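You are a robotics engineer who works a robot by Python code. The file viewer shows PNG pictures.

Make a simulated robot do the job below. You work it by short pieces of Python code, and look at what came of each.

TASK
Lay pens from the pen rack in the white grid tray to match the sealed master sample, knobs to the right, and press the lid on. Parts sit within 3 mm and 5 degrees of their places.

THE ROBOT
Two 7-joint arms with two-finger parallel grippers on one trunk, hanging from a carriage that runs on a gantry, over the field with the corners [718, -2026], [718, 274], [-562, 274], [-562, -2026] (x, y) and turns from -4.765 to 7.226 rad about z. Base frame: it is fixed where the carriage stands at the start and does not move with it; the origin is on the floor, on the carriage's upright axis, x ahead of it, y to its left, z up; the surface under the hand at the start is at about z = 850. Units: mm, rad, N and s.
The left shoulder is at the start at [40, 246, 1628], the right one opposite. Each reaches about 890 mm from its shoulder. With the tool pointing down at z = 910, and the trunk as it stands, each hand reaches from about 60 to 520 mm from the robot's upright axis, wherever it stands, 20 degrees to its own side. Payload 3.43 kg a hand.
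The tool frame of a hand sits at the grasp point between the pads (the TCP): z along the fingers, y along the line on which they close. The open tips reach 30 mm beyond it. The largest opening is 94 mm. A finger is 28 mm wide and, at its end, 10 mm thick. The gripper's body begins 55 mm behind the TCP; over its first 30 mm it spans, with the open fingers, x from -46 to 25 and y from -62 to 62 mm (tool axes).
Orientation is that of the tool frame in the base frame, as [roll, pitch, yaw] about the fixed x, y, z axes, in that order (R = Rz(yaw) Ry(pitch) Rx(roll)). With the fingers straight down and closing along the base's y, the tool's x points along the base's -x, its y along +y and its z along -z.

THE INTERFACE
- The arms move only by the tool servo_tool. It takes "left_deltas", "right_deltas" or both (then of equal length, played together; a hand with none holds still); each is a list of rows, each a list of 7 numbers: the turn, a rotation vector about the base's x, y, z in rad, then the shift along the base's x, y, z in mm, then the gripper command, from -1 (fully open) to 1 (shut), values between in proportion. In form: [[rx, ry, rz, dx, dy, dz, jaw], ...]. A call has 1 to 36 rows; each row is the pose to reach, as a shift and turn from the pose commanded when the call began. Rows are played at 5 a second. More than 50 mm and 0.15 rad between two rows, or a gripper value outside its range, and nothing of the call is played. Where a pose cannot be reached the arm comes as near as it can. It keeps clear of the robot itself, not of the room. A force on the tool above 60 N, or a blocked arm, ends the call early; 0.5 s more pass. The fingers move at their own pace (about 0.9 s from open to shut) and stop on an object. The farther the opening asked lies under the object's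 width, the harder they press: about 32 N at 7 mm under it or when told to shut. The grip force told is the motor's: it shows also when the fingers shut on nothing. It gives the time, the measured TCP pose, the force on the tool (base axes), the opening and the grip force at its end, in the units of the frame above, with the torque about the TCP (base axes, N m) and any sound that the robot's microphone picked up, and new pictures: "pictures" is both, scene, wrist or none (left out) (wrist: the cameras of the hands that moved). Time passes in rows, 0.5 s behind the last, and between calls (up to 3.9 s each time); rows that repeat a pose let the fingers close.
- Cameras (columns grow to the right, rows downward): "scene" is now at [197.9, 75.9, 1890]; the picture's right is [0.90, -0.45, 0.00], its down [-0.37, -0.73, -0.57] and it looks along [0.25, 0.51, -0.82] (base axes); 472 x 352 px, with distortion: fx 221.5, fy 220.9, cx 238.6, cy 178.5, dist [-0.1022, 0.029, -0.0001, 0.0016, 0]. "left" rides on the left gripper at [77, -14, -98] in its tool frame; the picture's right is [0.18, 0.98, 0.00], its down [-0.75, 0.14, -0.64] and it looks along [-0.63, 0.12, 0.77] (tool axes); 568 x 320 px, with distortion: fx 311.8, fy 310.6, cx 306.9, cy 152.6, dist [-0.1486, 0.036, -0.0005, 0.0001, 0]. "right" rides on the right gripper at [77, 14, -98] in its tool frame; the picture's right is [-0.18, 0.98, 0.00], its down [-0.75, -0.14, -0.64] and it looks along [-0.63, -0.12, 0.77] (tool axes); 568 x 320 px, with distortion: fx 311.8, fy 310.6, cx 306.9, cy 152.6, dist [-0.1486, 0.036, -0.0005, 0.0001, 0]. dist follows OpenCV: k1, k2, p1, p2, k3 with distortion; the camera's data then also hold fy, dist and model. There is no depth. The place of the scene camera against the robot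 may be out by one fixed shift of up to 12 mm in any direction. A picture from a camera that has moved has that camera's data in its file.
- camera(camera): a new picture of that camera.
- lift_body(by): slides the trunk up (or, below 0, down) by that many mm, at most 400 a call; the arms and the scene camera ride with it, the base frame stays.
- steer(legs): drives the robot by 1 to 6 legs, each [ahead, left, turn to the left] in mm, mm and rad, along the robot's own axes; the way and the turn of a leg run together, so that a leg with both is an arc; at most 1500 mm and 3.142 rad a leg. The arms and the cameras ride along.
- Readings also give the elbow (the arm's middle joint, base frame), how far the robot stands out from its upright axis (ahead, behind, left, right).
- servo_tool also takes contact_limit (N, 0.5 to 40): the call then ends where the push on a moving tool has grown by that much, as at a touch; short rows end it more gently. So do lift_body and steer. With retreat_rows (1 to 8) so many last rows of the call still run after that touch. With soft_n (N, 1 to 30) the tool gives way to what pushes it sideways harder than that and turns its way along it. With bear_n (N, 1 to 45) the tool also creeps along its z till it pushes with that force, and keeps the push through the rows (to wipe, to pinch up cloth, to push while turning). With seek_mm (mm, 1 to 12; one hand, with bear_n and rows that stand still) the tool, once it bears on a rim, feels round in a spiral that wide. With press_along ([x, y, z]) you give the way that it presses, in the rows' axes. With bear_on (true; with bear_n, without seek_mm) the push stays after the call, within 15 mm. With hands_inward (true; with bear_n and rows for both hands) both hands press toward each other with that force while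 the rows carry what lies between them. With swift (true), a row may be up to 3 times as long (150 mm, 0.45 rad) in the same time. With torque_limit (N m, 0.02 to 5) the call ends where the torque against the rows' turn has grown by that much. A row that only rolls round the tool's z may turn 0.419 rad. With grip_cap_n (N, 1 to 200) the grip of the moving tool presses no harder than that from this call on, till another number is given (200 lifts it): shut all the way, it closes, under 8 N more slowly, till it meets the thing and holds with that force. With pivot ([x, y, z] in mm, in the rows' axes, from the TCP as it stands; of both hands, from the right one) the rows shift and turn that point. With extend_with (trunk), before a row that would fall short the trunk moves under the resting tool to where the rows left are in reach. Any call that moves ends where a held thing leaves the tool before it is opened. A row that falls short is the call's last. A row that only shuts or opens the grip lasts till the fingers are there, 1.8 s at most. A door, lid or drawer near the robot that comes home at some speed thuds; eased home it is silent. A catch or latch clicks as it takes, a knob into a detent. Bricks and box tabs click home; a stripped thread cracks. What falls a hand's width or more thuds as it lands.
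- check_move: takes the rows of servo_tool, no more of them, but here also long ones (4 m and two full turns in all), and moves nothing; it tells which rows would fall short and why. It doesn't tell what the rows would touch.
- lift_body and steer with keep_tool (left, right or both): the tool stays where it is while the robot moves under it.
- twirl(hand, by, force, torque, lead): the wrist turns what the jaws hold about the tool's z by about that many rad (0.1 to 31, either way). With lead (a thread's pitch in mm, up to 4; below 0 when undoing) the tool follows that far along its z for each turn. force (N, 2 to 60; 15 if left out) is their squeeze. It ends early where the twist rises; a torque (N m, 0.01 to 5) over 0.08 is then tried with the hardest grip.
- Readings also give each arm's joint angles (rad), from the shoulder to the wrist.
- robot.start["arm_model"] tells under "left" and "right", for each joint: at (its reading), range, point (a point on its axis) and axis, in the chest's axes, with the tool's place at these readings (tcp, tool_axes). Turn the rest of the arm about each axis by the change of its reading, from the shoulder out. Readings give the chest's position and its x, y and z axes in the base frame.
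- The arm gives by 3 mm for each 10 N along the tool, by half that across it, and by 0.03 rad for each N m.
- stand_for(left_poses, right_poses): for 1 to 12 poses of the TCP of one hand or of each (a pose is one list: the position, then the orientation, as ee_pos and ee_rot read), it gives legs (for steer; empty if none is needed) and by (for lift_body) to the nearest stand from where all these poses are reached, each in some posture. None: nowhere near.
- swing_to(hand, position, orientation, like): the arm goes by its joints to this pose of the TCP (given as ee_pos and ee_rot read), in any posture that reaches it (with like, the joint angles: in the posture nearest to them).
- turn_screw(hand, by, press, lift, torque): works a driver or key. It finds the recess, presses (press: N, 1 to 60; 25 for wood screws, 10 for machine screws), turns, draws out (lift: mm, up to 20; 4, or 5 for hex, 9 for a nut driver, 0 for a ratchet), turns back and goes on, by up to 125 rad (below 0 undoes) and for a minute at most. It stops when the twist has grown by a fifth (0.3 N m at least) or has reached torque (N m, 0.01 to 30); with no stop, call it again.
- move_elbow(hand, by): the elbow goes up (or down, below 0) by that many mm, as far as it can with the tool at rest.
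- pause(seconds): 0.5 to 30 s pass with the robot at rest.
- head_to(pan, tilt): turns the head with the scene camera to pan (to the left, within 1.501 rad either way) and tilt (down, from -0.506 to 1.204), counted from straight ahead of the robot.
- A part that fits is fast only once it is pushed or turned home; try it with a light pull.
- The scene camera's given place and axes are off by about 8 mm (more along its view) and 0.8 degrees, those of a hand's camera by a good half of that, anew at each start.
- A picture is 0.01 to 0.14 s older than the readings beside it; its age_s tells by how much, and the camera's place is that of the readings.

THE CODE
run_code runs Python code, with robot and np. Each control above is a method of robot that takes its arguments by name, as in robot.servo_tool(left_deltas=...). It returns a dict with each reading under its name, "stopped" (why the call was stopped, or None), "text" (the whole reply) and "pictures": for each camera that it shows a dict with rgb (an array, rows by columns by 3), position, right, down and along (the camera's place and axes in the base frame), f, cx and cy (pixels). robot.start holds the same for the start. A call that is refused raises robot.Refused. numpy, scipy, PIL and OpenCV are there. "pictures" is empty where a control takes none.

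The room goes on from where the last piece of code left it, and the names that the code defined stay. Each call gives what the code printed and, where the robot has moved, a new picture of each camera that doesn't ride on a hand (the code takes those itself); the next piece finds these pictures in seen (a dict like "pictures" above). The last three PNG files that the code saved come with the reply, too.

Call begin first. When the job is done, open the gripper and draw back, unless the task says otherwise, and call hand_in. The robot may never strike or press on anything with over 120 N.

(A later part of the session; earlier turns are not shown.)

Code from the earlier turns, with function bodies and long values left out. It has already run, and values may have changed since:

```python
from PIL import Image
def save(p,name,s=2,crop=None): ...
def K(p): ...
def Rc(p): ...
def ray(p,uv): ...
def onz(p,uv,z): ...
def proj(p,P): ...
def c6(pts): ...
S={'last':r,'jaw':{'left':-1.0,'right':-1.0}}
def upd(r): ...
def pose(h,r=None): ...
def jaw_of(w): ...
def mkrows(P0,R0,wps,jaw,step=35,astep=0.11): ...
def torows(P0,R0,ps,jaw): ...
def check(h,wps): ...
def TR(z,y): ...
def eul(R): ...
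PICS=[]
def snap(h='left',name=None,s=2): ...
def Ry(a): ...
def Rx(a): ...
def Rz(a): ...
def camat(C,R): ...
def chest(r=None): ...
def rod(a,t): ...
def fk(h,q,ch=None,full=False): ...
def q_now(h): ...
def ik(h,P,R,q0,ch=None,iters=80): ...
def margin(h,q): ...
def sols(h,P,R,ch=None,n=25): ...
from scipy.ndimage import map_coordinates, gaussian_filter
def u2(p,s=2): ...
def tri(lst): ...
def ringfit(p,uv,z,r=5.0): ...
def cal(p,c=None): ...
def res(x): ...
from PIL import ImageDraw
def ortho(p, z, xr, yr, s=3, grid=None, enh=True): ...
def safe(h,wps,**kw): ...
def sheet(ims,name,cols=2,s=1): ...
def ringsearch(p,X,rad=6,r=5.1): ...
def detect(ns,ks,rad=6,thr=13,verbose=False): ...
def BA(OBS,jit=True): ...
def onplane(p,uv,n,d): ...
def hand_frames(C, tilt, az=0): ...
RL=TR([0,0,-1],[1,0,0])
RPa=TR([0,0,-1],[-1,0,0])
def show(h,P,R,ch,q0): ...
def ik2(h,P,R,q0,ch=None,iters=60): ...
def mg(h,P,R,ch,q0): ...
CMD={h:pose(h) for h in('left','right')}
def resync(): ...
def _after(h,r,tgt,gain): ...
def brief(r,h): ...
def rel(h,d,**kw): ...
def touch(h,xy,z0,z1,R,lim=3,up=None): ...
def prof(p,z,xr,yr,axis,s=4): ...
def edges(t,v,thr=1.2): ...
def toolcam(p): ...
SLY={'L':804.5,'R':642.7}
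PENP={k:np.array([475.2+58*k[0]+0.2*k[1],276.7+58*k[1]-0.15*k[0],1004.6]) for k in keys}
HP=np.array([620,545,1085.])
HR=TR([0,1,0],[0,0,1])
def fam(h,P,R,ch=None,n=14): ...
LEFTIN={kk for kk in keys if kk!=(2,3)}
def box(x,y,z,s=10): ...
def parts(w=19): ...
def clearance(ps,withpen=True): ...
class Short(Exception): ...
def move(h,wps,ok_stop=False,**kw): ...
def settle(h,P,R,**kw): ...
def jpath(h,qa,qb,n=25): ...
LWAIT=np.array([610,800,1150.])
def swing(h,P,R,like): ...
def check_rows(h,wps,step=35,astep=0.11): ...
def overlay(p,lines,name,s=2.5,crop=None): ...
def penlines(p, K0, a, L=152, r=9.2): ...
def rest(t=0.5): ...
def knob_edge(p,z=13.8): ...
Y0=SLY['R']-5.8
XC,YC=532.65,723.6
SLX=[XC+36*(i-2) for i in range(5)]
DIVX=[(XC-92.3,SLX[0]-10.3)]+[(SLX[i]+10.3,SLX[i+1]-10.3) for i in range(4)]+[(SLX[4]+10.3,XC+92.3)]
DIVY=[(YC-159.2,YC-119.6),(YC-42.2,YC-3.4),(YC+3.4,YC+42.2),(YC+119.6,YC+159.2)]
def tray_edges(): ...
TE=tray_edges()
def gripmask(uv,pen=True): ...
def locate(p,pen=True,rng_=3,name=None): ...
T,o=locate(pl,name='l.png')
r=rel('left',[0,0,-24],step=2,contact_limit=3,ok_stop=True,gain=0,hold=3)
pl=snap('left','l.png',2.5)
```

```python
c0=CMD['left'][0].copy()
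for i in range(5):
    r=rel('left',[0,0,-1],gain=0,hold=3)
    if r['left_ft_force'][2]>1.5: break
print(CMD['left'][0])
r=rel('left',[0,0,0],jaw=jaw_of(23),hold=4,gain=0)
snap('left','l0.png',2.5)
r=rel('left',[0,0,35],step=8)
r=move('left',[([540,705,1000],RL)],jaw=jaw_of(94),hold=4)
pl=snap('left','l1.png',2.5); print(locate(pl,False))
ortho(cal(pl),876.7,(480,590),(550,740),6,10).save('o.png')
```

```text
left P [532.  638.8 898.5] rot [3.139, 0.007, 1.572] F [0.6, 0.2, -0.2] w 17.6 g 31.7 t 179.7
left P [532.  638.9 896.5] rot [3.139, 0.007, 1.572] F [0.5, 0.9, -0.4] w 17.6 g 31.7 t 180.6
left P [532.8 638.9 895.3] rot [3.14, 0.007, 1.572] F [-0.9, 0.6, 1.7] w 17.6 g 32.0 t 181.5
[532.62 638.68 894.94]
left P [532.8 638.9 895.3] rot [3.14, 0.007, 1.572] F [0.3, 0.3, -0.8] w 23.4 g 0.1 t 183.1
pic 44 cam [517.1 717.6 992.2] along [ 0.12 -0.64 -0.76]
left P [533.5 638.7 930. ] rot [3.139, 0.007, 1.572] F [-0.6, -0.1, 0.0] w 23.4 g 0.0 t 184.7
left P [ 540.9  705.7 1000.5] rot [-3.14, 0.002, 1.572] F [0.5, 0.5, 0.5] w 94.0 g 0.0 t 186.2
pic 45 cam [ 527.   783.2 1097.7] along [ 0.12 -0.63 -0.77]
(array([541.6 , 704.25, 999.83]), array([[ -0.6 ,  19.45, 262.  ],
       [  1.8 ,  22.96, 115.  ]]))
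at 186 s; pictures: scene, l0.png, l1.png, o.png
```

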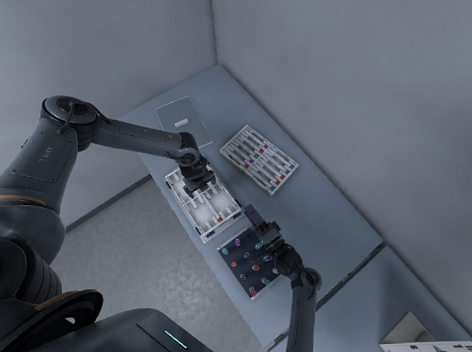

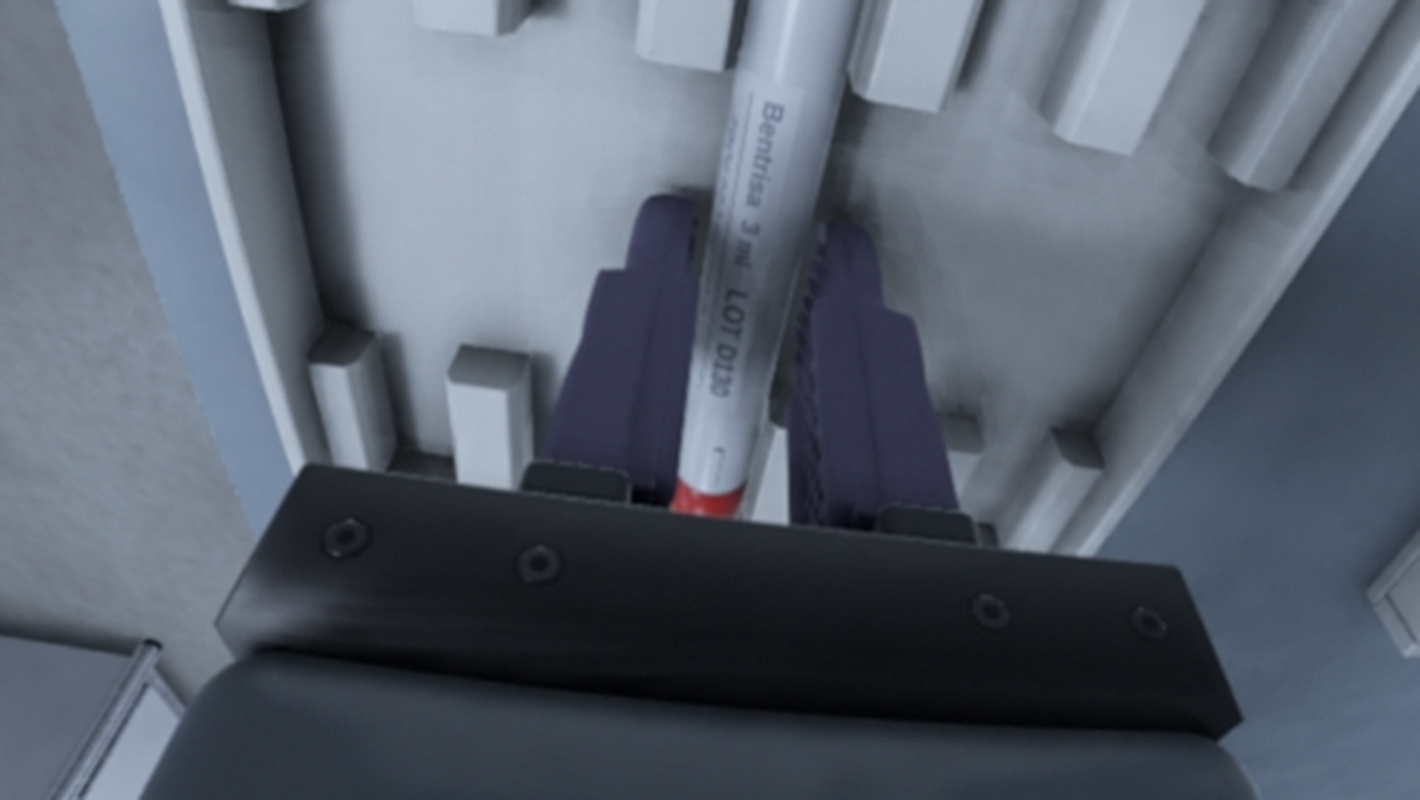

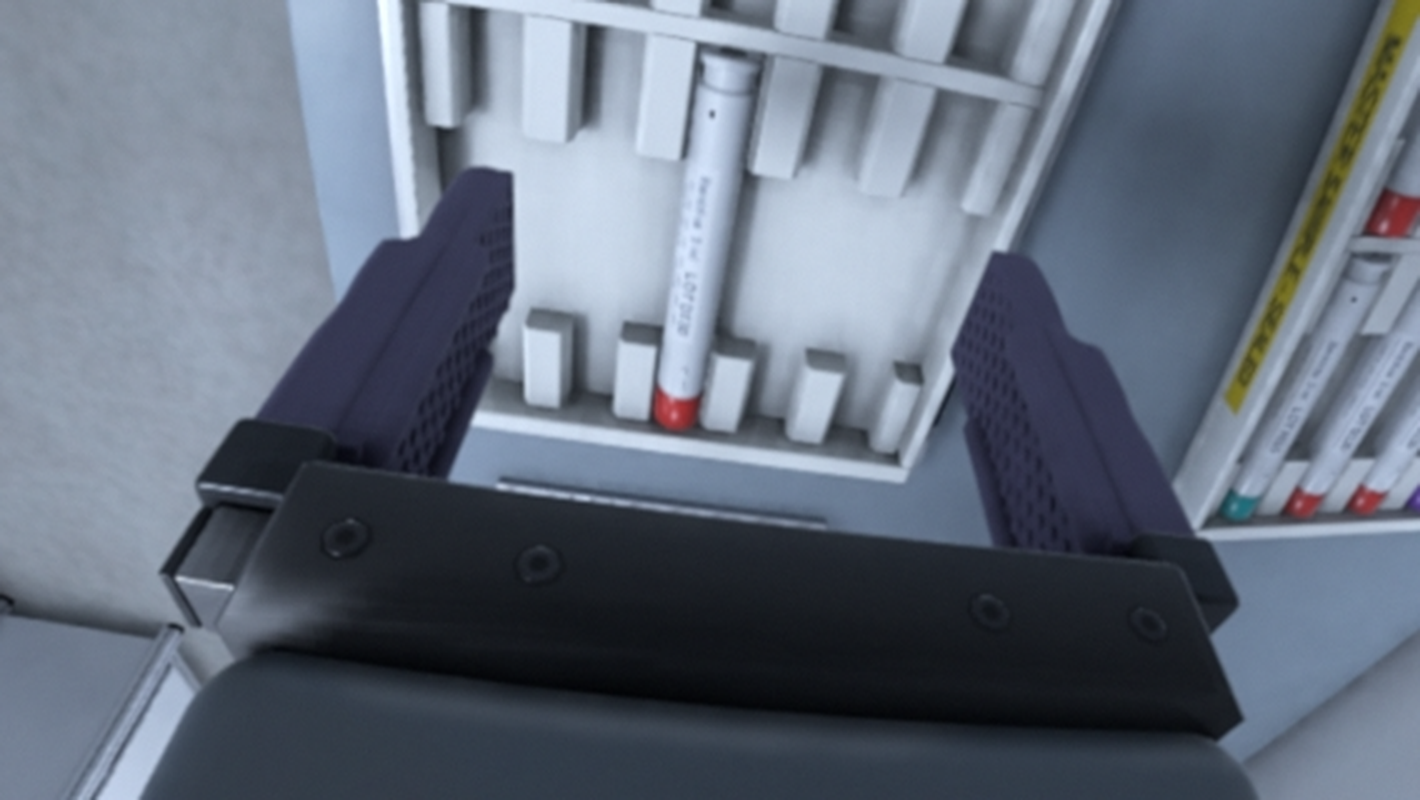

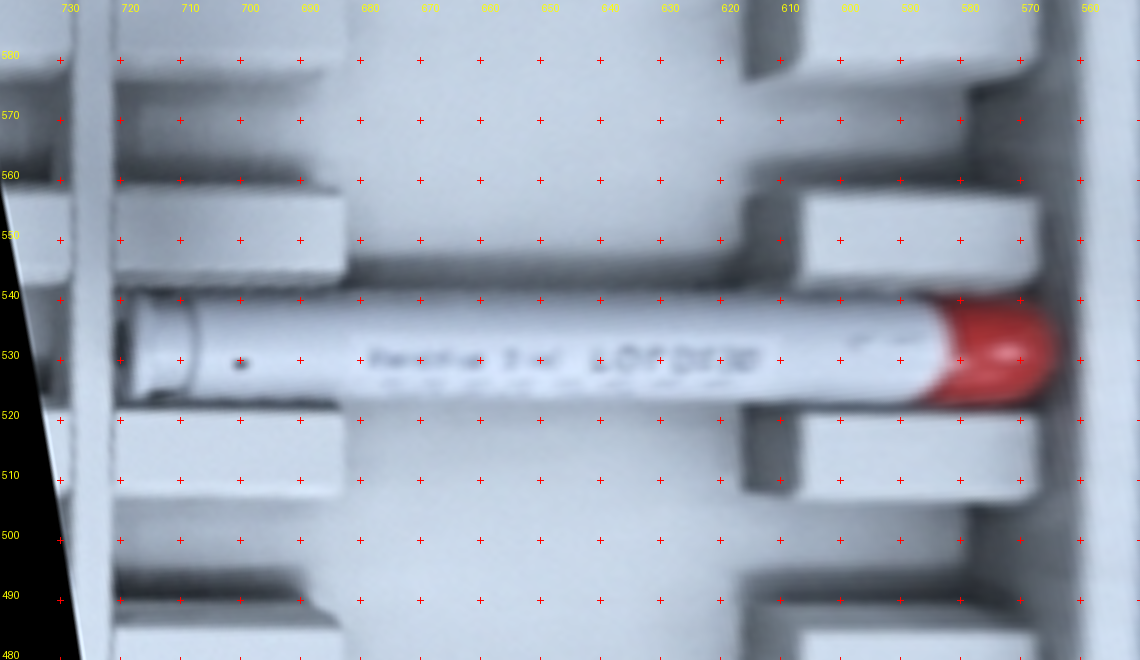

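```python
SLY={'L':YC+81.3,'R':YC-81.3}
def go(h,wps,held=False,minc=10,**kw):
    if h=='right':
        c=clearance(mkrows(*CMD[h],wps,1,12,0.05),held)
        assert min(c.values())>=minc, c
    for tr in range(3):
        t=check_rows(h,wps,kw.get('step',35),kw.get('astep',.11))
        if 'every row' in t: break
        print('  check:',t[:150],q_now(h))
        if tr==2: raise Short('check')
        P=CMD[h]; upd(robot.move_elbow(hand=h,by=20)); print('  elbow ->',q_now(h),pose(h)[0]-P[0]); 
        CMD[h]=((P[0]+pose(h)[0])/2,P[1])
    r=move(h,wps,**kw); return r
MID=(np.array([655,440,1090.]),Rx(30)@RPa)
def to_pen(k):
    P=PENP[k]
    if CMD['right'][1][2,2]>-0.5: go('right',[MID],jaw=jaw_of(42),quiet=True,hold=0,gain=0); print(q_now('right'))
    go('right',[([P[0],P[1],1068],RPa)],jaw=jaw_of(42),quiet=True,hold=3); print(q_now('right'))
    p=snap('right'); cp=cal(p); z=ringsearch(cp,P,6)
    X=onz(cp,[z[0]],P[2])[0]; print('ring offset',X-P,'score',round(z[2]))
    assert z[2]>20 and np.linalg.norm(X-P)<4
    return p
def grab(k):
    P=PENP[k]
    move('right',[([P[0],P[1],1040],RPa)],quiet=True,hold=0,gain=0)
    move('right',[([P[0],P[1],1001.5],RPa)],step=8,contact_limit=5,quiet=True)
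    r=rel('right',[0,0,0],jaw=1,hold=5,gain=0)
    assert 16<r['right_width']<20.5
    LEFTIN.discard(k)
    rel('right',[0,0,20],step=5,contact_limit=10,quiet=True,hold=0,gain=0)
    r=move('right',[([P[0],P[1],1075],RPa)],step=15)
    assert 16<r['right_width']<20.5
    return snap('right')
move('left',[([580,780,1060],RL),(LWAIT,RL)],jaw=jaw_of(40))
p=to_pen((2,2)); save(p,'r0.png')
p=grab((2,2)); save(p,'r1.png')
```

```text
left P [ 610.1  800.1 1150.4] rot [3.14, 0.004, 1.572] F [-0.1, -0.6, -0.5] w 39.9 g 0.0 t 188.0
[ 0.26  0.26 -0.73  1.68 -1.03 -0.89  0.65]
[ 0.89  0.16 -1.56  1.58 -1.46 -0.67  1.75]
pic 46 cam [ 575.4  315.3 1166.3] along [ 0.12  0.63 -0.77]
ring offset [-0.92  0.04  0.  ] score 62
right P [ 591.5  393.1 1000.3] rot [3.14, -0.005, -1.572] F [0.0, -0.4, 0.7] w 17.4 g 32.2 t 198.1
right P [ 590.5  392.4 1073.5] rot [3.138, -0.005, -1.572] F [0.3, 0.1, -1.0] w 17.4 g 32.5 t 200.6
pic 47 cam [ 575.3  315.9 1172.9] along [ 0.12  0.63 -0.77]
at 201 s; pictures: scene, r0.png, r1.png
```

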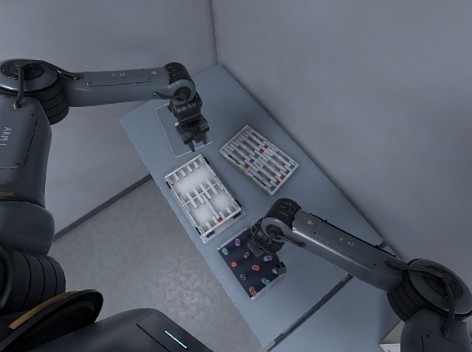

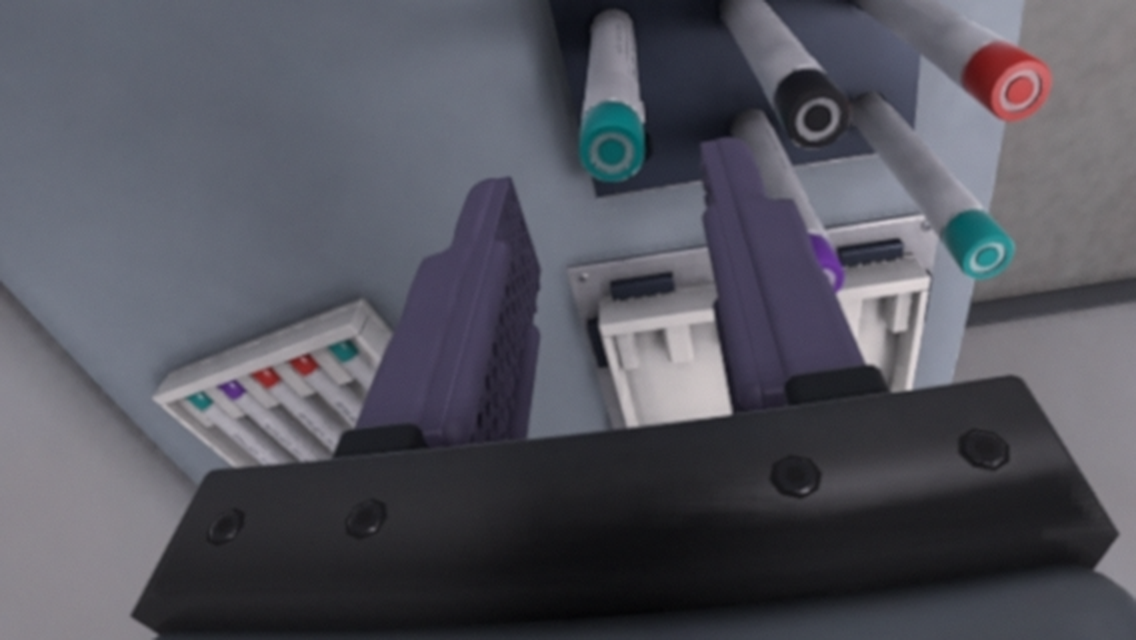

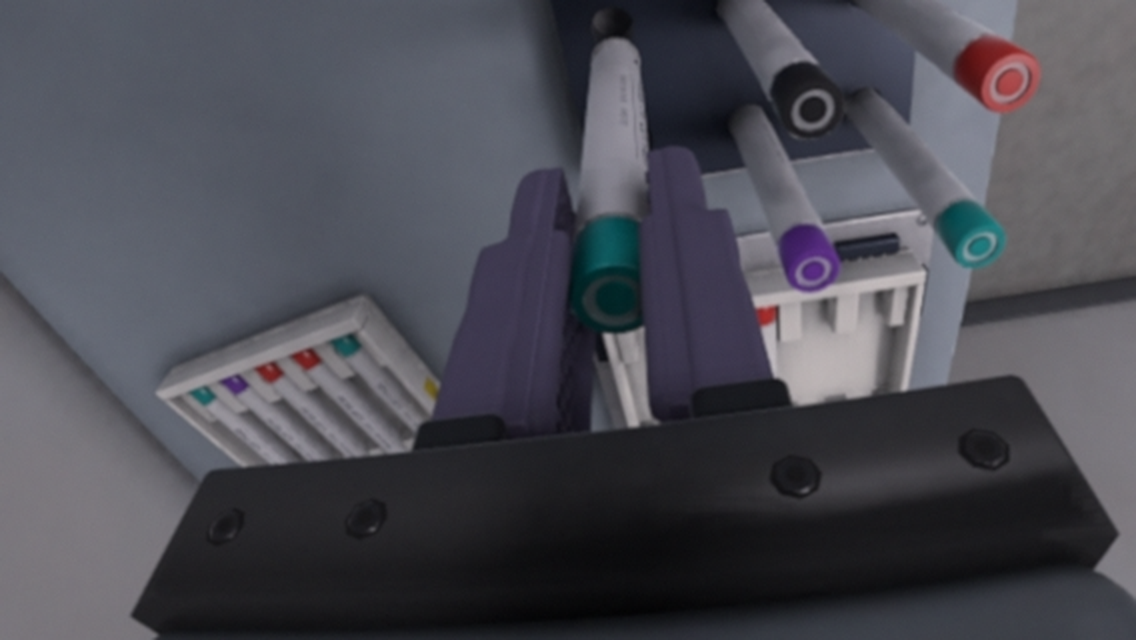

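```python
def present(k,via=()):
    P=CMD['right'][0]
    way=[(np.array([x,y,1080.]),RPa) for x,y in via]
    y=via[-1][1] if via else P[1]
    way+=[([650,y,1085],RPa),MID]
    go('right',way,held=True,quiet=True,hold=1,gain=0.1); print(q_now('right'))
    r=go('right',[(HP,HR)],held=True,hold=3); print(q_now('right'))
    assert 16<r['right_width']<20.5
GP=np.array([620.5,612,1108.2])
def handover():
    move('left',[([620,680,1165],RL),([620.5,612,1160],RL)],jaw=jaw_of(40),quiet=True,hold=2)
    move('left',[(GP,RL)],step=10,contact_limit=4,hold=3)
    a=snap('left')
    r=rel('left',[0,0,0],jaw=1,hold=5,gain=0); print('   right F',r['right_ft_force'])
    assert 16<r['left_width']<20.5
    b=snap('right')
    rel('right',[0,0,0],jaw=jaw_of(42),hold=4,gain=0,quiet=True)
    r=rel('right',[0,-60,0],step=20,quiet=True)
    assert 16<r['left_width']<20.5
    c=snap('left'); d=snap('right'); ke=knob_edge(c); print('knob',ke)
    sheet([x['rgb'] for x in(a,b,c,d)],'h.png',s=1.25)
    return ke[0]
def hover(col,i,ke):
    T=np.array([SLX[i],SLY[col]-(76-17.5)-ke,922])
    go('left',[([(T[0]+600)/2,max(T[1],660),1050],RL),([T[0],T[1],960],RL)],quiet=True,hold=2)
    move('left',[(T,RL)],step=12,hold=3); print(q_now('left'))
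    p=snap('left'); E,o=locate(p,name='l.png'); print('target',T,'vision',E-T,'cmd',CMD['left'][0]-T,'read',pose('left')[0]-T,o.ravel(),'knob',knob_edge(p)[0])
    return T,E
present((2,2)); ke=handover(); T,E=hover('L',2,ke)
```

```text
[ 1.07  0.44 -1.81  1.74 -0.59 -0.48  1.33]
right P [ 618.3  545.  1086.1] rot [1.574, 0.0, -3.14] F [-0.7, -0.3, -0.6] w 17.4 g 31.6 t 206.5
[ 0.34  0.25 -1.28  1.23  0.06  0.45  1.99]
left P [ 620.6  612.1 1106.8] rot [-3.142, 0.004, 1.572] F [-0.3, 0.3, -0.8] w 39.9 g 0.1 t 211.1
pic 48 cam [ 607.   689.1 1204.5] along [ 0.12 -0.63 -0.76]
left P [ 620.4  612.1 1106.8] rot [-3.142, 0.004, 1.57] F [-1.7, 0.4, 0.6] w 17.4 g 32.6 t 212.9
   right F [0.1, -0.4, -0.2]
pic 49 cam [ 542.7  447.2 1100.4] along [ 0.63  0.77 -0.12]
pic 50 cam [ 606.9  689.3 1204.5] along [ 0.12 -0.63 -0.76]
pic 51 cam [ 542.8  388.9 1099.9] along [ 0.63  0.77 -0.12]
knob (np.float64(-56.80000000000024), np.float64(0.17825109733036798), array([21.7 , 63.97, 73.78]))
left P [531.2 802.3 922.1] rot [-3.142, 0.004, 1.57] F [0.3, -0.7, -0.1] w 17.3 g 31.8 t 219.4
[ 0.97  0.79 -2.    1.1  -0.62 -0.04  0.03]
pic 52 cam [ 517.2  880.7 1020.1] along [ 0.12 -0.64 -0.76]
target [532.65 803.2  922.  ] vision [-1.36  1.73  0.56] cmd [-0.22 -0.13  0.01] read [-1.45 -0.9   0.1 ] [ 0.   18.16 86.   -1.8  23.61 48.  ] knob -56.80000000000024
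at 219 s; pictures: scene, h.png, l.png
```

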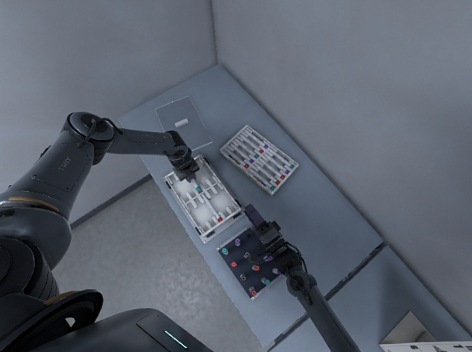

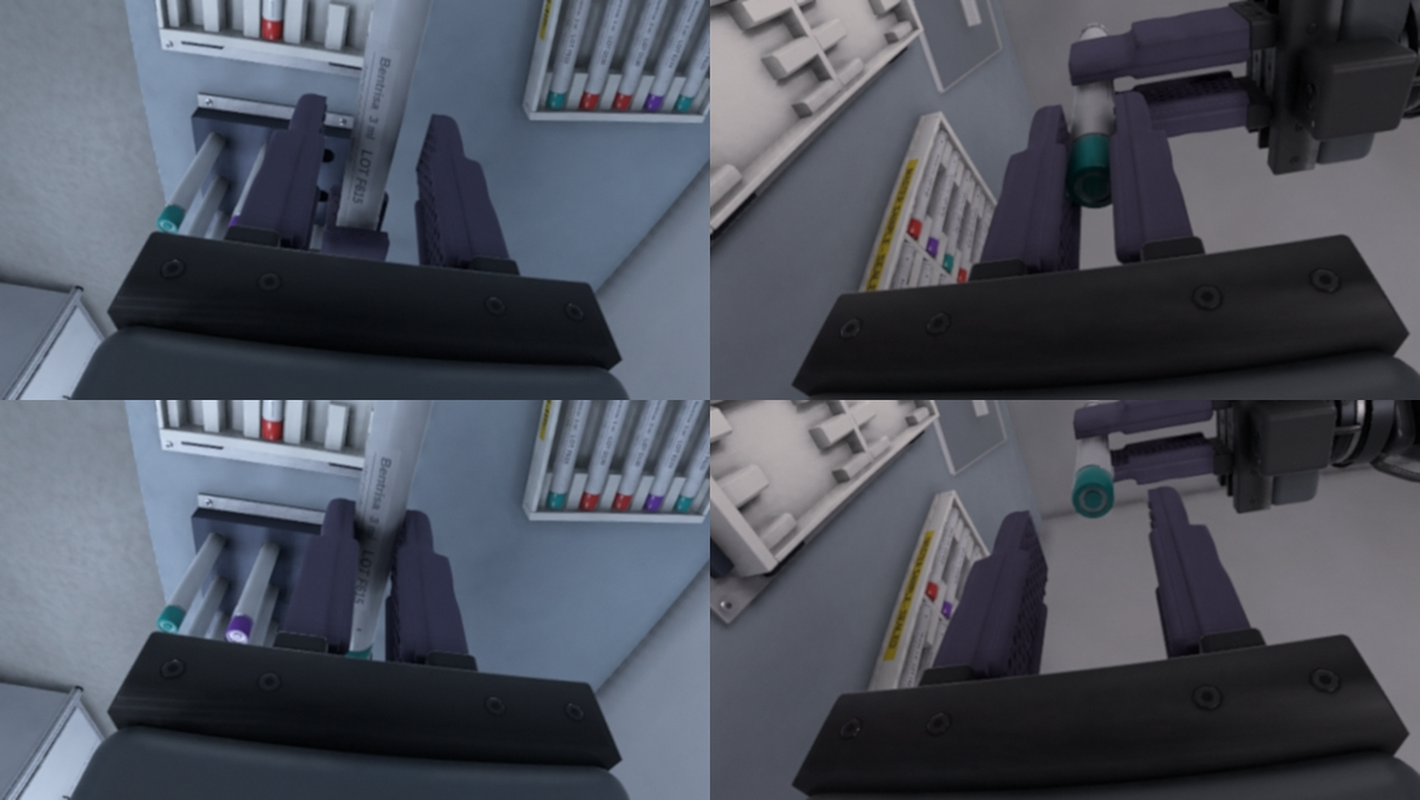

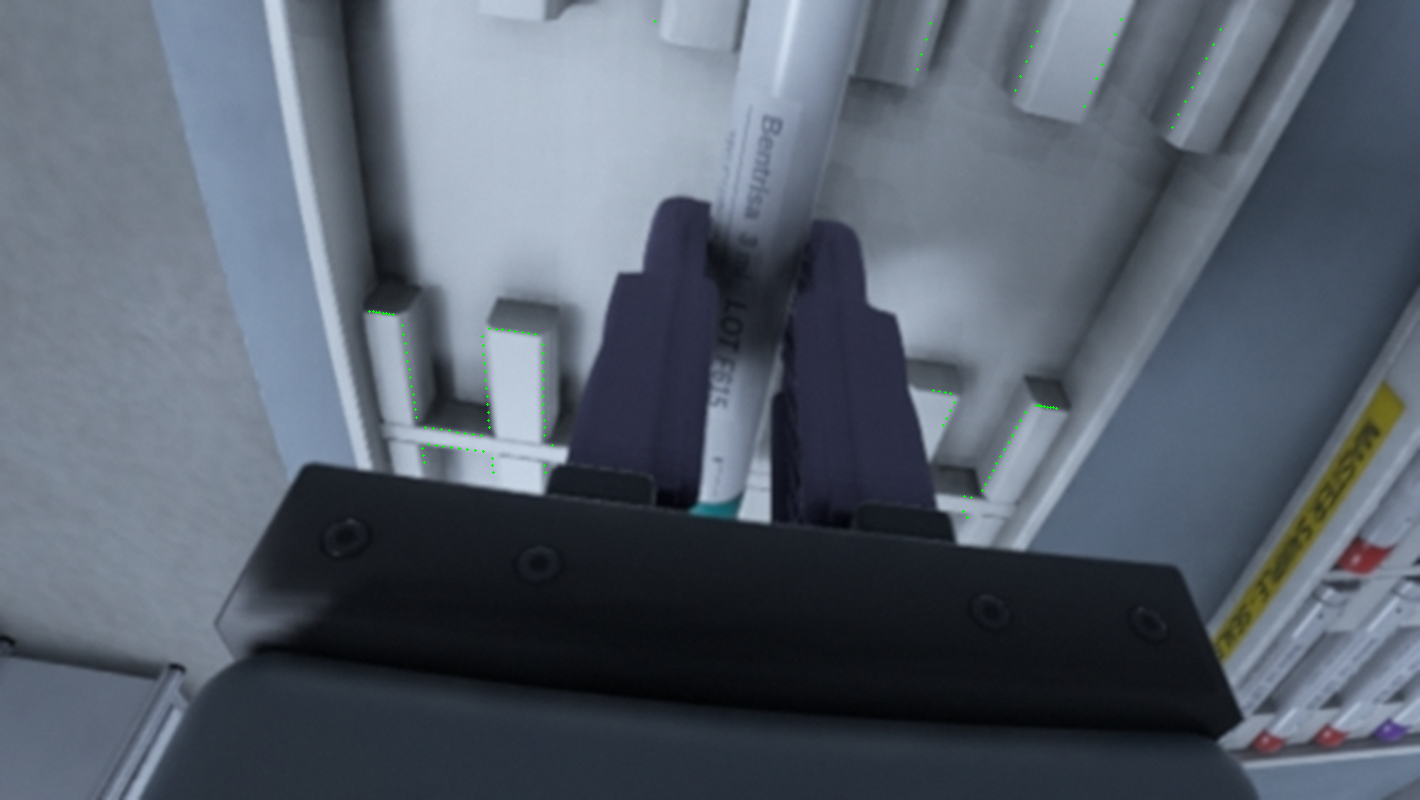

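```python
def pen_prof(p,xs,z=13.8):
    tc=toolcam(p); g=p['rgb'].astype(float).mean(2)
    v=np.mean([map_coordinates(g,proj(tc,np.c_[xs,0*xs+y,0*xs+z+0.05*y*y])[:,::-1].T,order=1) for y in np.arange(-2.5,2.6,.5)],0)
    from scipy.ndimage import gaussian_filter1d as g1
    return v/g1(v,25)-1
XS=np.arange(16,42,0.1); REFP=pen_prof(PICS[41],XS)
def inhand(p):
    ke=knob_edge(p)[0]
    ds=np.arange(-6,6,0.1); cs=[np.corrcoef(REFP,pen_prof(p,XS+d))[0,1] for d in ds]
    d1=ds[np.argmax(cs)]; d2=ke+53.6
    dz=(d1-d2)/(1.16-0.46); dx=d1+0.46*dz   # dz>0: pen sits higher in the grip
    if max(cs)<0.6: dz=0;dx=d2
    print('inhand: label',round(d1,1),'corr',round(max(cs),2),'knob',round(d2,1),'-> dx',round(dx,1),'dz',round(dz,1))
    return dx,dz
def locate2(p,z,pen=True,name=None):
    q=dict(p); tc=toolcam(p); cp=cal(p); Rt=Rc(cp).T@Rc(tc)
    zt=(cp['position']-Rt@tc['position'])[2]
    q['position']=np.array(p['position'])+[0,0,z-zt]
    return locate(q,pen,name=name)
dx,dz=inhand(PICS[52]); inhand(PICS[43])
print(locate2(PICS[52],CMD['left'][0][2])[0],CMD['left'][0])
```

```text
inhand: label -2.3 corr 0.98 knob -3.2 -> dx -1.7 dz 1.3
inhand: label -0.0 corr 0.98 knob -0.0 -> dx 0.0 dz 0.0
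[531.39 804.23 922.01] [532.43 803.07 922.01]
at 219 s; pictures: none, as the robot has not moved
```

```python
def lower(dz,w=23):
    zs=895.0-dz
    r=move('left',[([*CMD['left'][0][:2],zs+2],RL)],step=2,contact_limit=3,ok_stop=True,gain=0,hold=3); print('   torque',r['left_ft_torque'])
    if r['stopped'] and CMD['left'][0][2]>zs+2.5: snap('left','l.png',2.5); raise Short('early touch')
    for i in range(5):
        r=rel('left',[0,0,-0.8],gain=0,hold=3,quiet=True)
        if r['left_ft_force'][2]>1.2: break
    print('seated',CMD['left'][0],'expected',zs,'F',r['left_ft_force'])
    a=snap('left')
    r=rel('left',[0,0,0],jaw=jaw_of(w),hold=4,gain=0)
    b=snap('left')
    r=rel('left',[0,0,35],step=8,quiet=True)
    return a,b
def inspect(col,i):
    move('left',[([(SLX[i]+540)/2+5,SLY[col]+63,1000],RL)],jaw=jaw_of(94),hold=4,quiet=True)
    p=snap('left'); print(locate(p,False)[1].ravel())
    ortho(cal(p),876.7,(430,640),(SLY[col]-95,SLY[col]+95),4.5,10).save('o.png')
    return p
rel('left',[1,-1.8,0],gain=0,quiet=True)
a,b=lower(dz); p=inspect('L',2); sheet([a['rgb'],b['rgb'],p['rgb']],'h.png',s=1.25)
```

```text
left P [533.1 800.9 895. ] rot [-3.142, 0.004, 1.57] F [0.3, -0.3, -0.3] w 17.3 g 32.0 t 223.7
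   torque [-0.01, -0.02, 0.01]
seated [533.43 801.27 893.31] expected 893.7142857142854 F [-0.8, 0.1, 3.5]
pic 53 cam [519.6 879.  992.5] along [ 0.12 -0.63 -0.76]
left P [532.8 801.1 893.3] rot [-3.134, -0.001, 1.571] F [0.1, -0.2, 0.1] w 23.2 g 0.0 t 228.0
pic 54 cam [519.4 877.6 991.5] along [ 0.11 -0.63 -0.77]
pic 55 cam [ 526.3  945.1 1098.4] along [ 0.12 -0.63 -0.77]
[  0.3   15.05 351.    -1.3   19.69 128.  ]
at 231 s; pictures: scene, o.png, h.png
```

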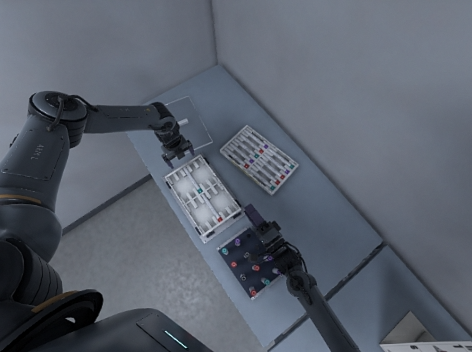

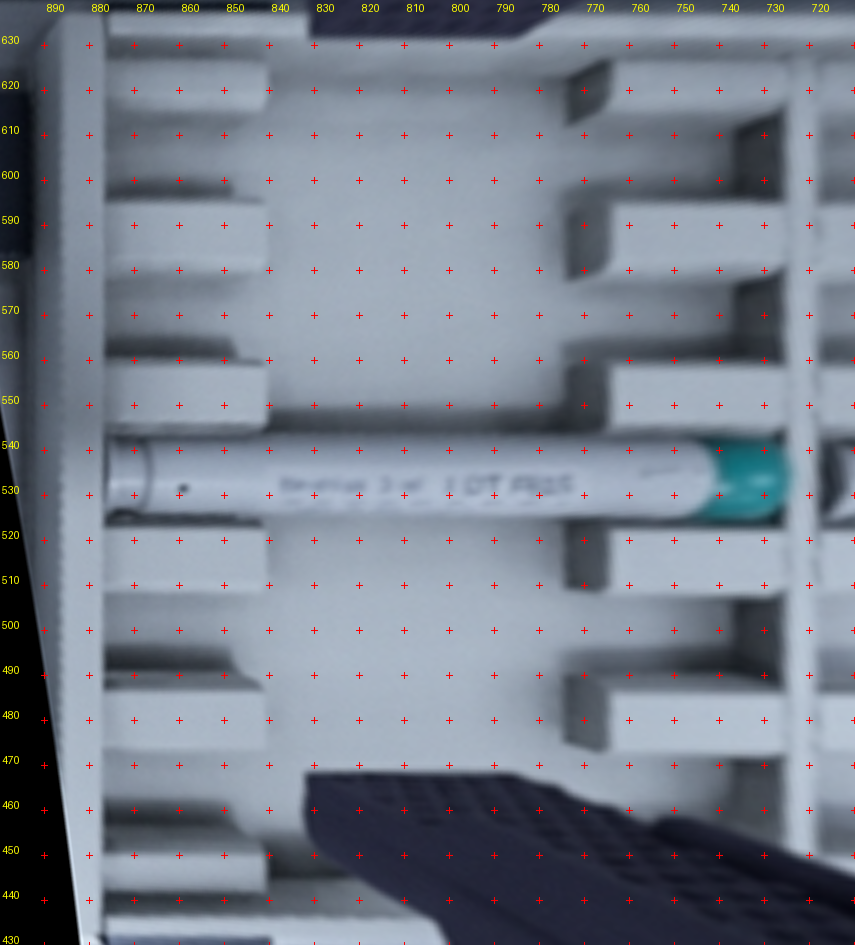

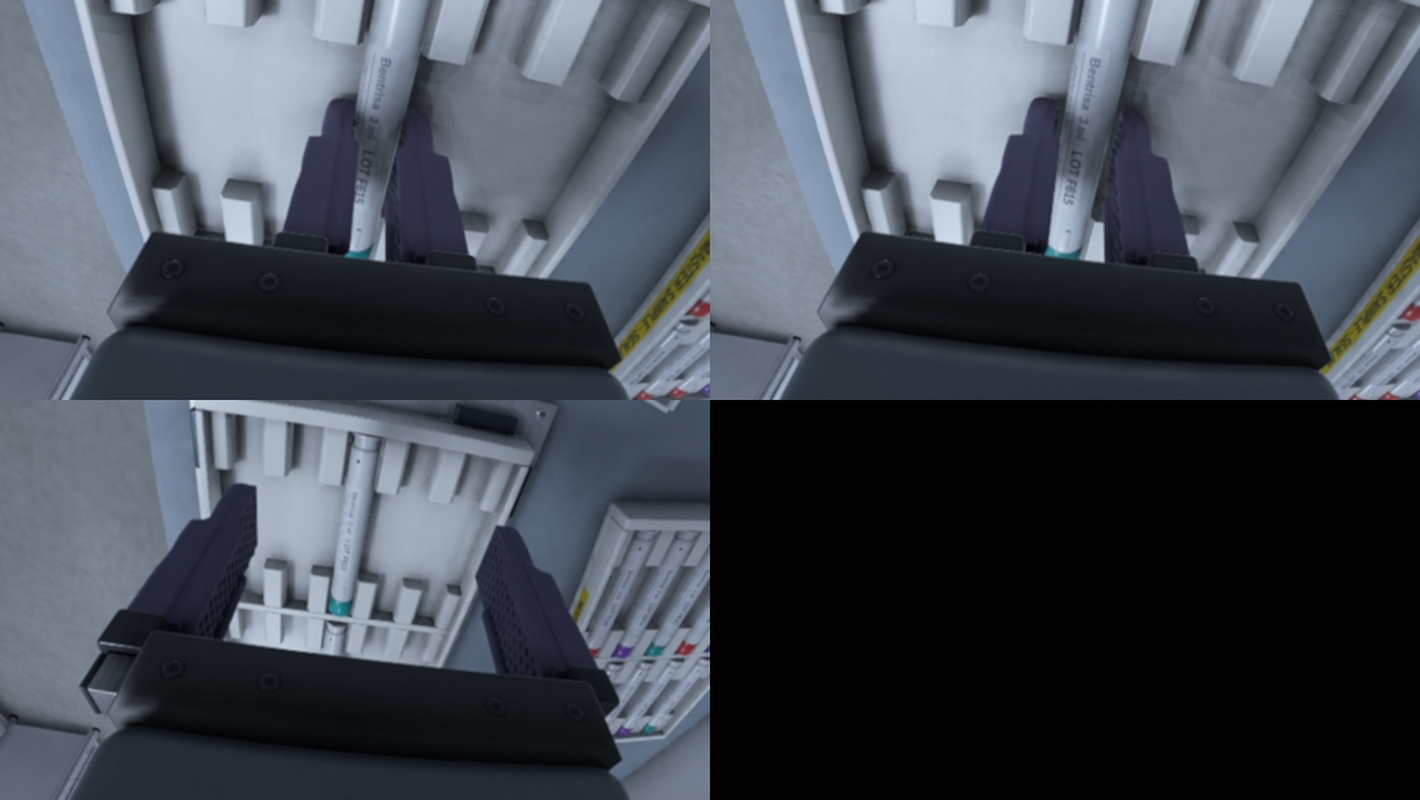

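```python
def hover(col,i,dx,bias=0):
    T=np.array([SLX[i]+bias,SLY[col]-58.5+53.6-dx,922])
    go('left',[([(T[0]+600)/2,max(T[1],660),1050],RL),([T[0],T[1],960],RL)],quiet=True,hold=2)
    move('left',[(T,RL)],step=12,hold=3,quiet=True); print(q_now('left'))
    p=snap('left'); E,o=locate2(p,CMD['left'][0][2],name='l.png')
    ev,ec,er=E-T,CMD['left'][0]-T,pose('left')[0]-T
    print('target',T,'vision',ev,'cmd',ec,'read',er,o.ravel())
    e=0.7*ev+0.2*ec+0.1*er; e[2]=0
    assert np.abs(e).max()<3.2 and o[0,1]>10 and o[1,1]>12
    rel('left',-e,gain=0,quiet=True)
    return T
def fetch(k,via=()):
    move('left',[([580,780,1060],RL),(LWAIT,RL)],jaw=jaw_of(40),quiet=True)
    to_pen(k); grab(k); present(k,via); handover()
    dx,dz=inhand(PICS[-2]); assert abs(dx)<6 and abs(dz)<2.6
    return dx,dz
dx,dz=fetch((2,1))
T=hover('R',3,dx)
a,b=lower(dz); p=inspect('R',3); sheet([a['rgb'],b['rgb'],p['rgb']],'h2.png',s=1.25)
```

```text
[ 1.05  0.45 -1.78  1.74 -0.61 -0.47  1.32]
[ 1.08  0.29 -1.84  1.8  -1.27 -0.56  1.86]
pic 56 cam [ 577.6  258.3 1166.6] along [ 0.12  0.63 -0.77]
ring offset [0.83 0.69 0.  ] score 50
right P [ 592.6  334.6 1001.1] rot [-3.138, 0.0, -1.569] F [0.0, 0.1, -0.3] w 17.9 g 31.8 t 243.6
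right P [ 589.1  336.5 1076. ] rot [3.139, -0.004, -1.569] F [0.1, 0.3, 0.6] w 17.9 g 31.7 t 246.1
pic 57 cam [ 575.2  258.2 1172.7] along [ 0.12  0.63 -0.77]
[ 1.06  0.45 -1.8   1.75 -0.6  -0.48  1.33]
right P [ 619.2  545.  1085.6] rot [1.566, 0.002, 3.141] F [-0.2, -0.3, 0.4] w 17.8 g 32.1 t 252.1
[ 0.33  0.24 -1.28  1.22  0.07  0.47  1.99]
left P [ 620.1  612.4 1108.3] rot [-3.137, 0.0, 1.569] F [-0.3, -0.1, 0.3] w 39.7 g 0.1 t 256.6
pic 58 cam [ 606.3  689.  1206.5] along [ 0.12 -0.63 -0.77]
left P [ 620.   611.6 1108.9] rot [-3.136, -0.001, 1.569] F [-2.6, -0.3, -0.1] w 17.2 g 31.9 t 258.4
   right F [2.0, -0.1, -0.9]
pic 59 cam [ 542.5  447.1 1099.3] along [ 0.63  0.77 -0.11]
pic 60 cam [ 606.2  689.2 1206.5] along [ 0.12 -0.63 -0.77]
pic 61 cam [ 541.7  386.4 1098.2] along [ 0.63  0.76 -0.12]
knob (np.float64(-54.3000000000002), np.float64(0.17105741238049735), array([47.1 , 33.12, 84.38]))
inhand: label -1.3 corr 0.97 knob -0.7 -> dx -1.7 dz -0.9
[ 0.98  0.59 -2.01  1.32 -0.71 -0.29  0.34]
pic 62 cam [ 553.2  716.5 1020.9] along [ 0.11 -0.63 -0.77]
target [568.65 639.09 922.  ] vision [-0.7  -2.19  0.13] cmd [-0.17 -0.01  0.13] read [-1.15 -0.09  0.9 ] [-1.2  18.4  68.    2.4  24.76 27.  ]
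left P [568.3 640.2 898.6] rot [-3.138, 0.0, 1.57] F [-0.8, 0.2, -0.2] w 17.2 g 32.4 t 268.6
   torque [0.02, 0.01, -0.01]
seated [569.12 640.62 895.46] expected 895.8571428571425 F [-2.2, -0.2, 2.6]
pic 63 cam [556.2 717.  992.7] along [ 0.12 -0.63 -0.76]
left P [569.5 640.3 895.9] rot [3.14, -0.005, 1.571] F [-0.8, -1.4, -0.1] w 23.5 g 0.2 t 272.9
pic 64 cam [556.7 715.2 995.2] along [ 0.12 -0.63 -0.77]
pic 65 cam [ 546.1  782.  1097. ] along [ 0.12 -0.63 -0.77]
[  0.7   17.29 252.     0.7   20.94 104.  ]
at 276 s; pictures: scene, l.png, o.png, h2.png
```

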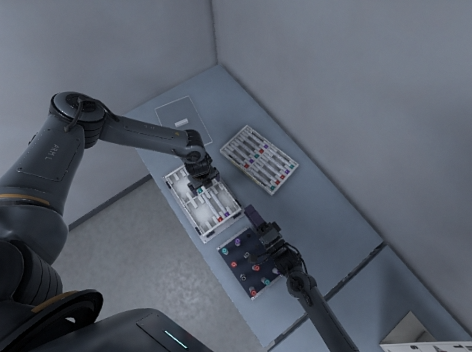

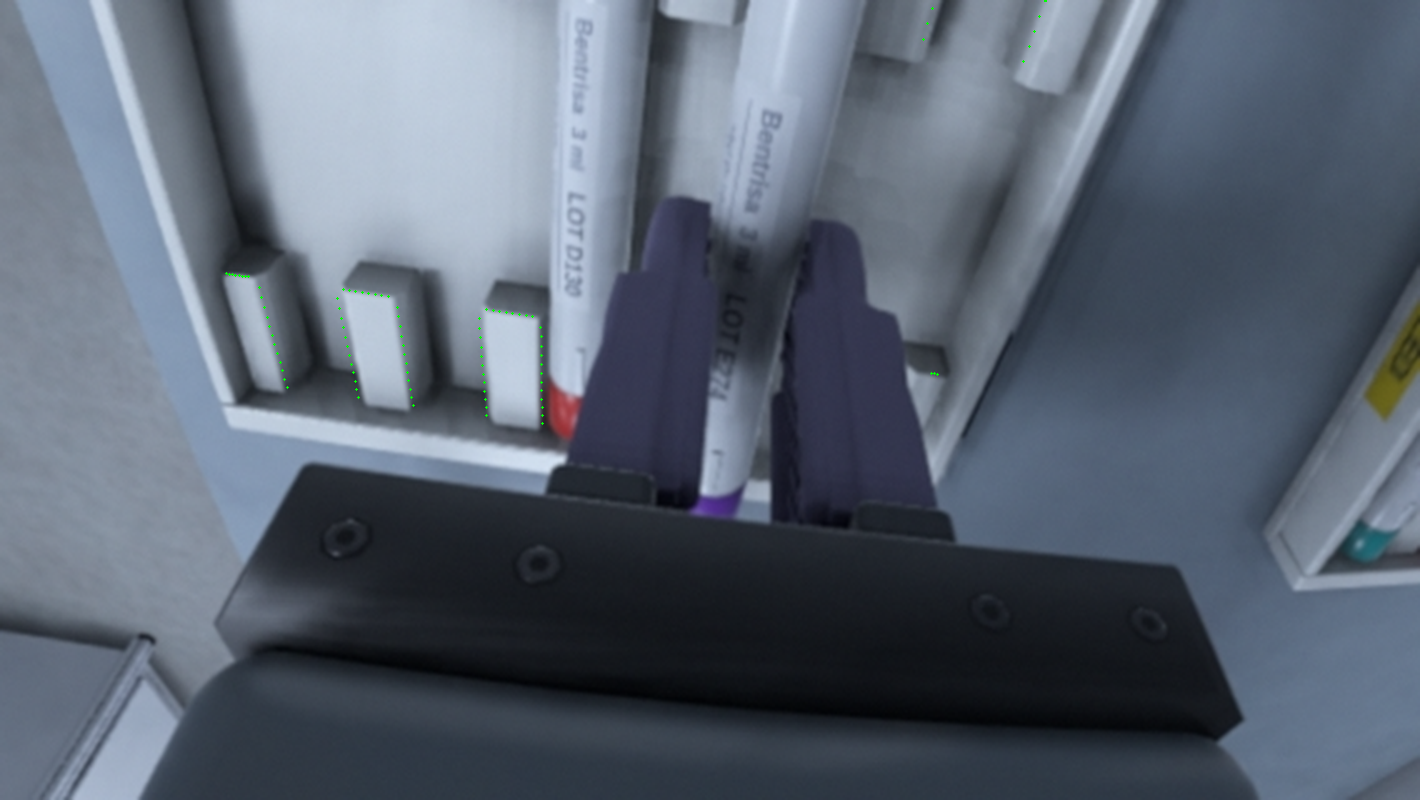

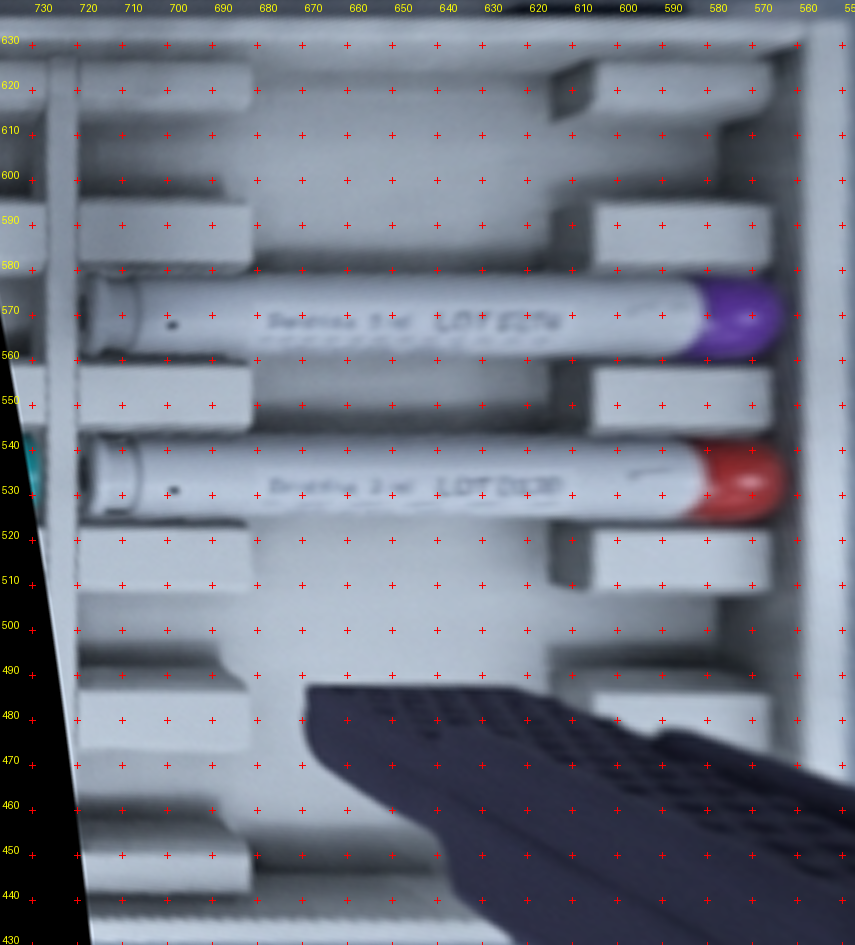

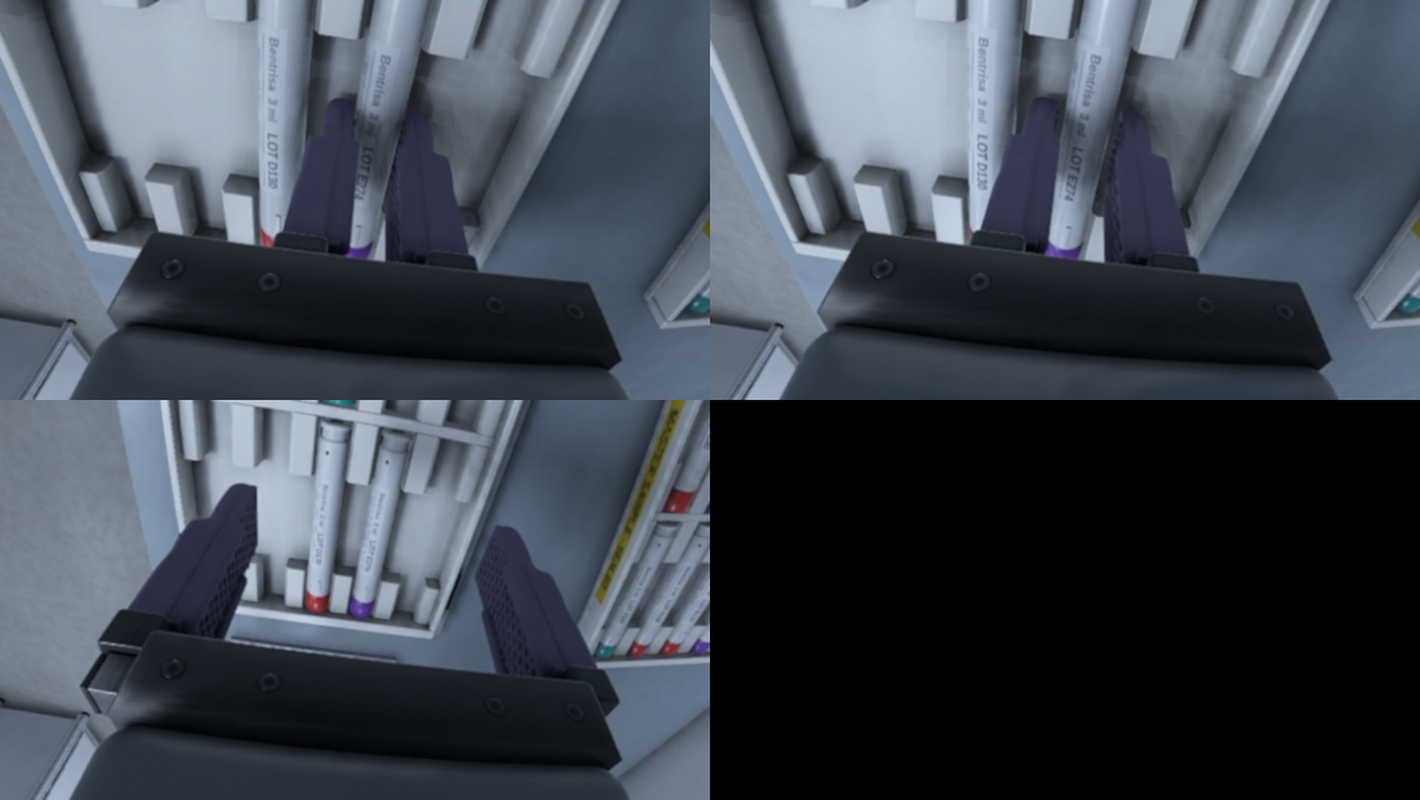

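```python
def lower(dz,w=23,shift=0):
    zs=895.0-dz
    r=move('left',[([*CMD['left'][0][:2],zs+2],RL)],step=2,contact_limit=3,ok_stop=True,gain=0,hold=3); print('   torque',r['left_ft_torque'])
    if r['stopped'] and CMD['left'][0][2]>zs+2.5: snap('left','l.png',2.5); raise Short('early touch')
    for i in range(5):
        r=rel('left',[0,0,-0.8],gain=0,hold=3,quiet=True)
        if r['left_ft_force'][2]>1.2: break
    print('seated',CMD['left'][0],'expected',zs,'F',r['left_ft_force'])
    a=snap('left')
    if shift:
        # the shift comes with the fingers, which start about 0.3 s late
        j=jaw_of(w); S['jaw']['left']=j
        r=upd(robot.servo_tool(left_deltas=[[0,0,0,shift*f,0,0,j] for f in(0,0.5,1,1,1)])); brief(r,'left')
        CMD['left']=(CMD['left'][0]+[shift,0,0],CMD['left'][1])
    else: r=rel('left',[0,0,0],jaw=jaw_of(w),hold=4,gain=0)
    assert r['left_grasp_force']<5 or r['left_width']>20
    b=snap('left')
    r=rel('left',[0,0,6],step=2,gain=0)
    r=rel('left',[0,0,29],step=6,quiet=True)
    return a,b
dx,dz=fetch((2,0))
T=hover('L',4,dx,-0.7)
a,b=lower(dz,21.2,-1.0); p=inspect('L',4); sheet([a['rgb'],b['rgb'],p['rgb']],'h2.png',s=1.25)
```

```text
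[ 1.04  0.45 -1.76  1.74 -0.62 -0.48  1.31]
[ 1.07  0.46 -1.87  1.95 -1.23 -0.6   1.83]
pic 66 cam [ 578.1  197.1 1166.7] along [ 0.12  0.63 -0.77]
ring offset [-0.8  -0.65  0.  ] score 45
right P [ 590.4  277.6 1002.3] rot [3.139, -0.002, -1.569] F [0.4, -0.2, 0.4] w 17.5 g 32.3 t 288.1
right P [ 589.9  277.9 1074.4] rot [3.139, -0.002, -1.569] F [0.4, 0.0, -0.9] w 17.5 g 32.2 t 290.6
pic 67 cam [ 576.2  200.9 1173.3] along [ 0.12  0.63 -0.77]
[ 1.02  0.45 -1.75  1.74 -0.62 -0.5   1.3 ]
right P [ 619.7  544.1 1084. ] rot [1.571, -0.001, 3.141] F [0.2, 0.8, 0.3] w 17.4 g 31.7 t 296.7
[ 0.31  0.23 -1.22  1.22  0.    0.46  1.94]
left P [ 621.2  611.7 1107.6] rot [3.14, 0.002, 1.57] F [-1.6, -1.0, -0.1] w 40.1 g 0.0 t 301.2
pic 68 cam [ 606.7  689.7 1206.4] along [ 0.12 -0.63 -0.77]
left P [ 621.   611.7 1107.6] rot [3.14, 0.002, 1.569] F [-1.7, -0.7, 1.1] w 17.2 g 32.2 t 303.2
   right F [0.8, -0.3, -1.2]
pic 69 cam [ 542.6  446.7 1099.3] along [ 0.63  0.77 -0.12]
pic 70 cam [ 606.7  689.9 1206.4] along [ 0.12 -0.63 -0.77]
pic 71 cam [ 543.3  386.2 1100.7] along [ 0.63  0.77 -0.12]
knob (np.float64(-55.00000000000021), np.float64(0.1725585468382975), array([47.17, 32.86, 84.84]))
inhand: label -1.0 corr 0.97 knob -1.4 -> dx -0.7 dz 0.6
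[ 1.01  0.57 -2.04  0.82 -0.68  0.11  0.05]
pic 72 cam [ 589.3  878.4 1018.3] along [ 0.12 -0.63 -0.77]
target [603.95 800.74 922.  ] vision [ 0.18  0.49 -0.16] cmd [-0.02  0.08 -0.16] read [-0.15  0.56 -1.1 ] [ -0.6   17.81 108.     0.2   24.33  81.  ]
left P [605.  800.7 896.9] rot [3.138, 0.003, 1.572] F [1.9, -0.1, 0.2] w 17.1 g 32.2 t 313.8
   torque [-0.07, -0.04, 0.07]
seated [603.82 800.41 893.23] expected 894.4285714285711 F [1.0, 0.9, 2.1]
pic 73 cam [589.4 877.2 992.7] along [ 0.12 -0.63 -0.77]
left P [602.7 800.  894.4] rot [3.137, -0.006, 1.571] F [0.7, -1.2, 1.2] w 21.3 g 0.3 t 318.6
pic 74 cam [588.3 876.8 993.6] along [ 0.12 -0.63 -0.77]
left P [602.9 801.6 900. ] rot [3.138, -0.006, 1.572] F [-0.1, 0.4, -0.4] w 21.2 g 0.2 t 319.7
pic 75 cam [ 562.6  943.9 1098.6] along [ 0.12 -0.63 -0.77]
[  0.2   13.9  353.    -1.2   16.63 128.  ]
at 323 s; pictures: scene, l.png, o.png, h2.png
```

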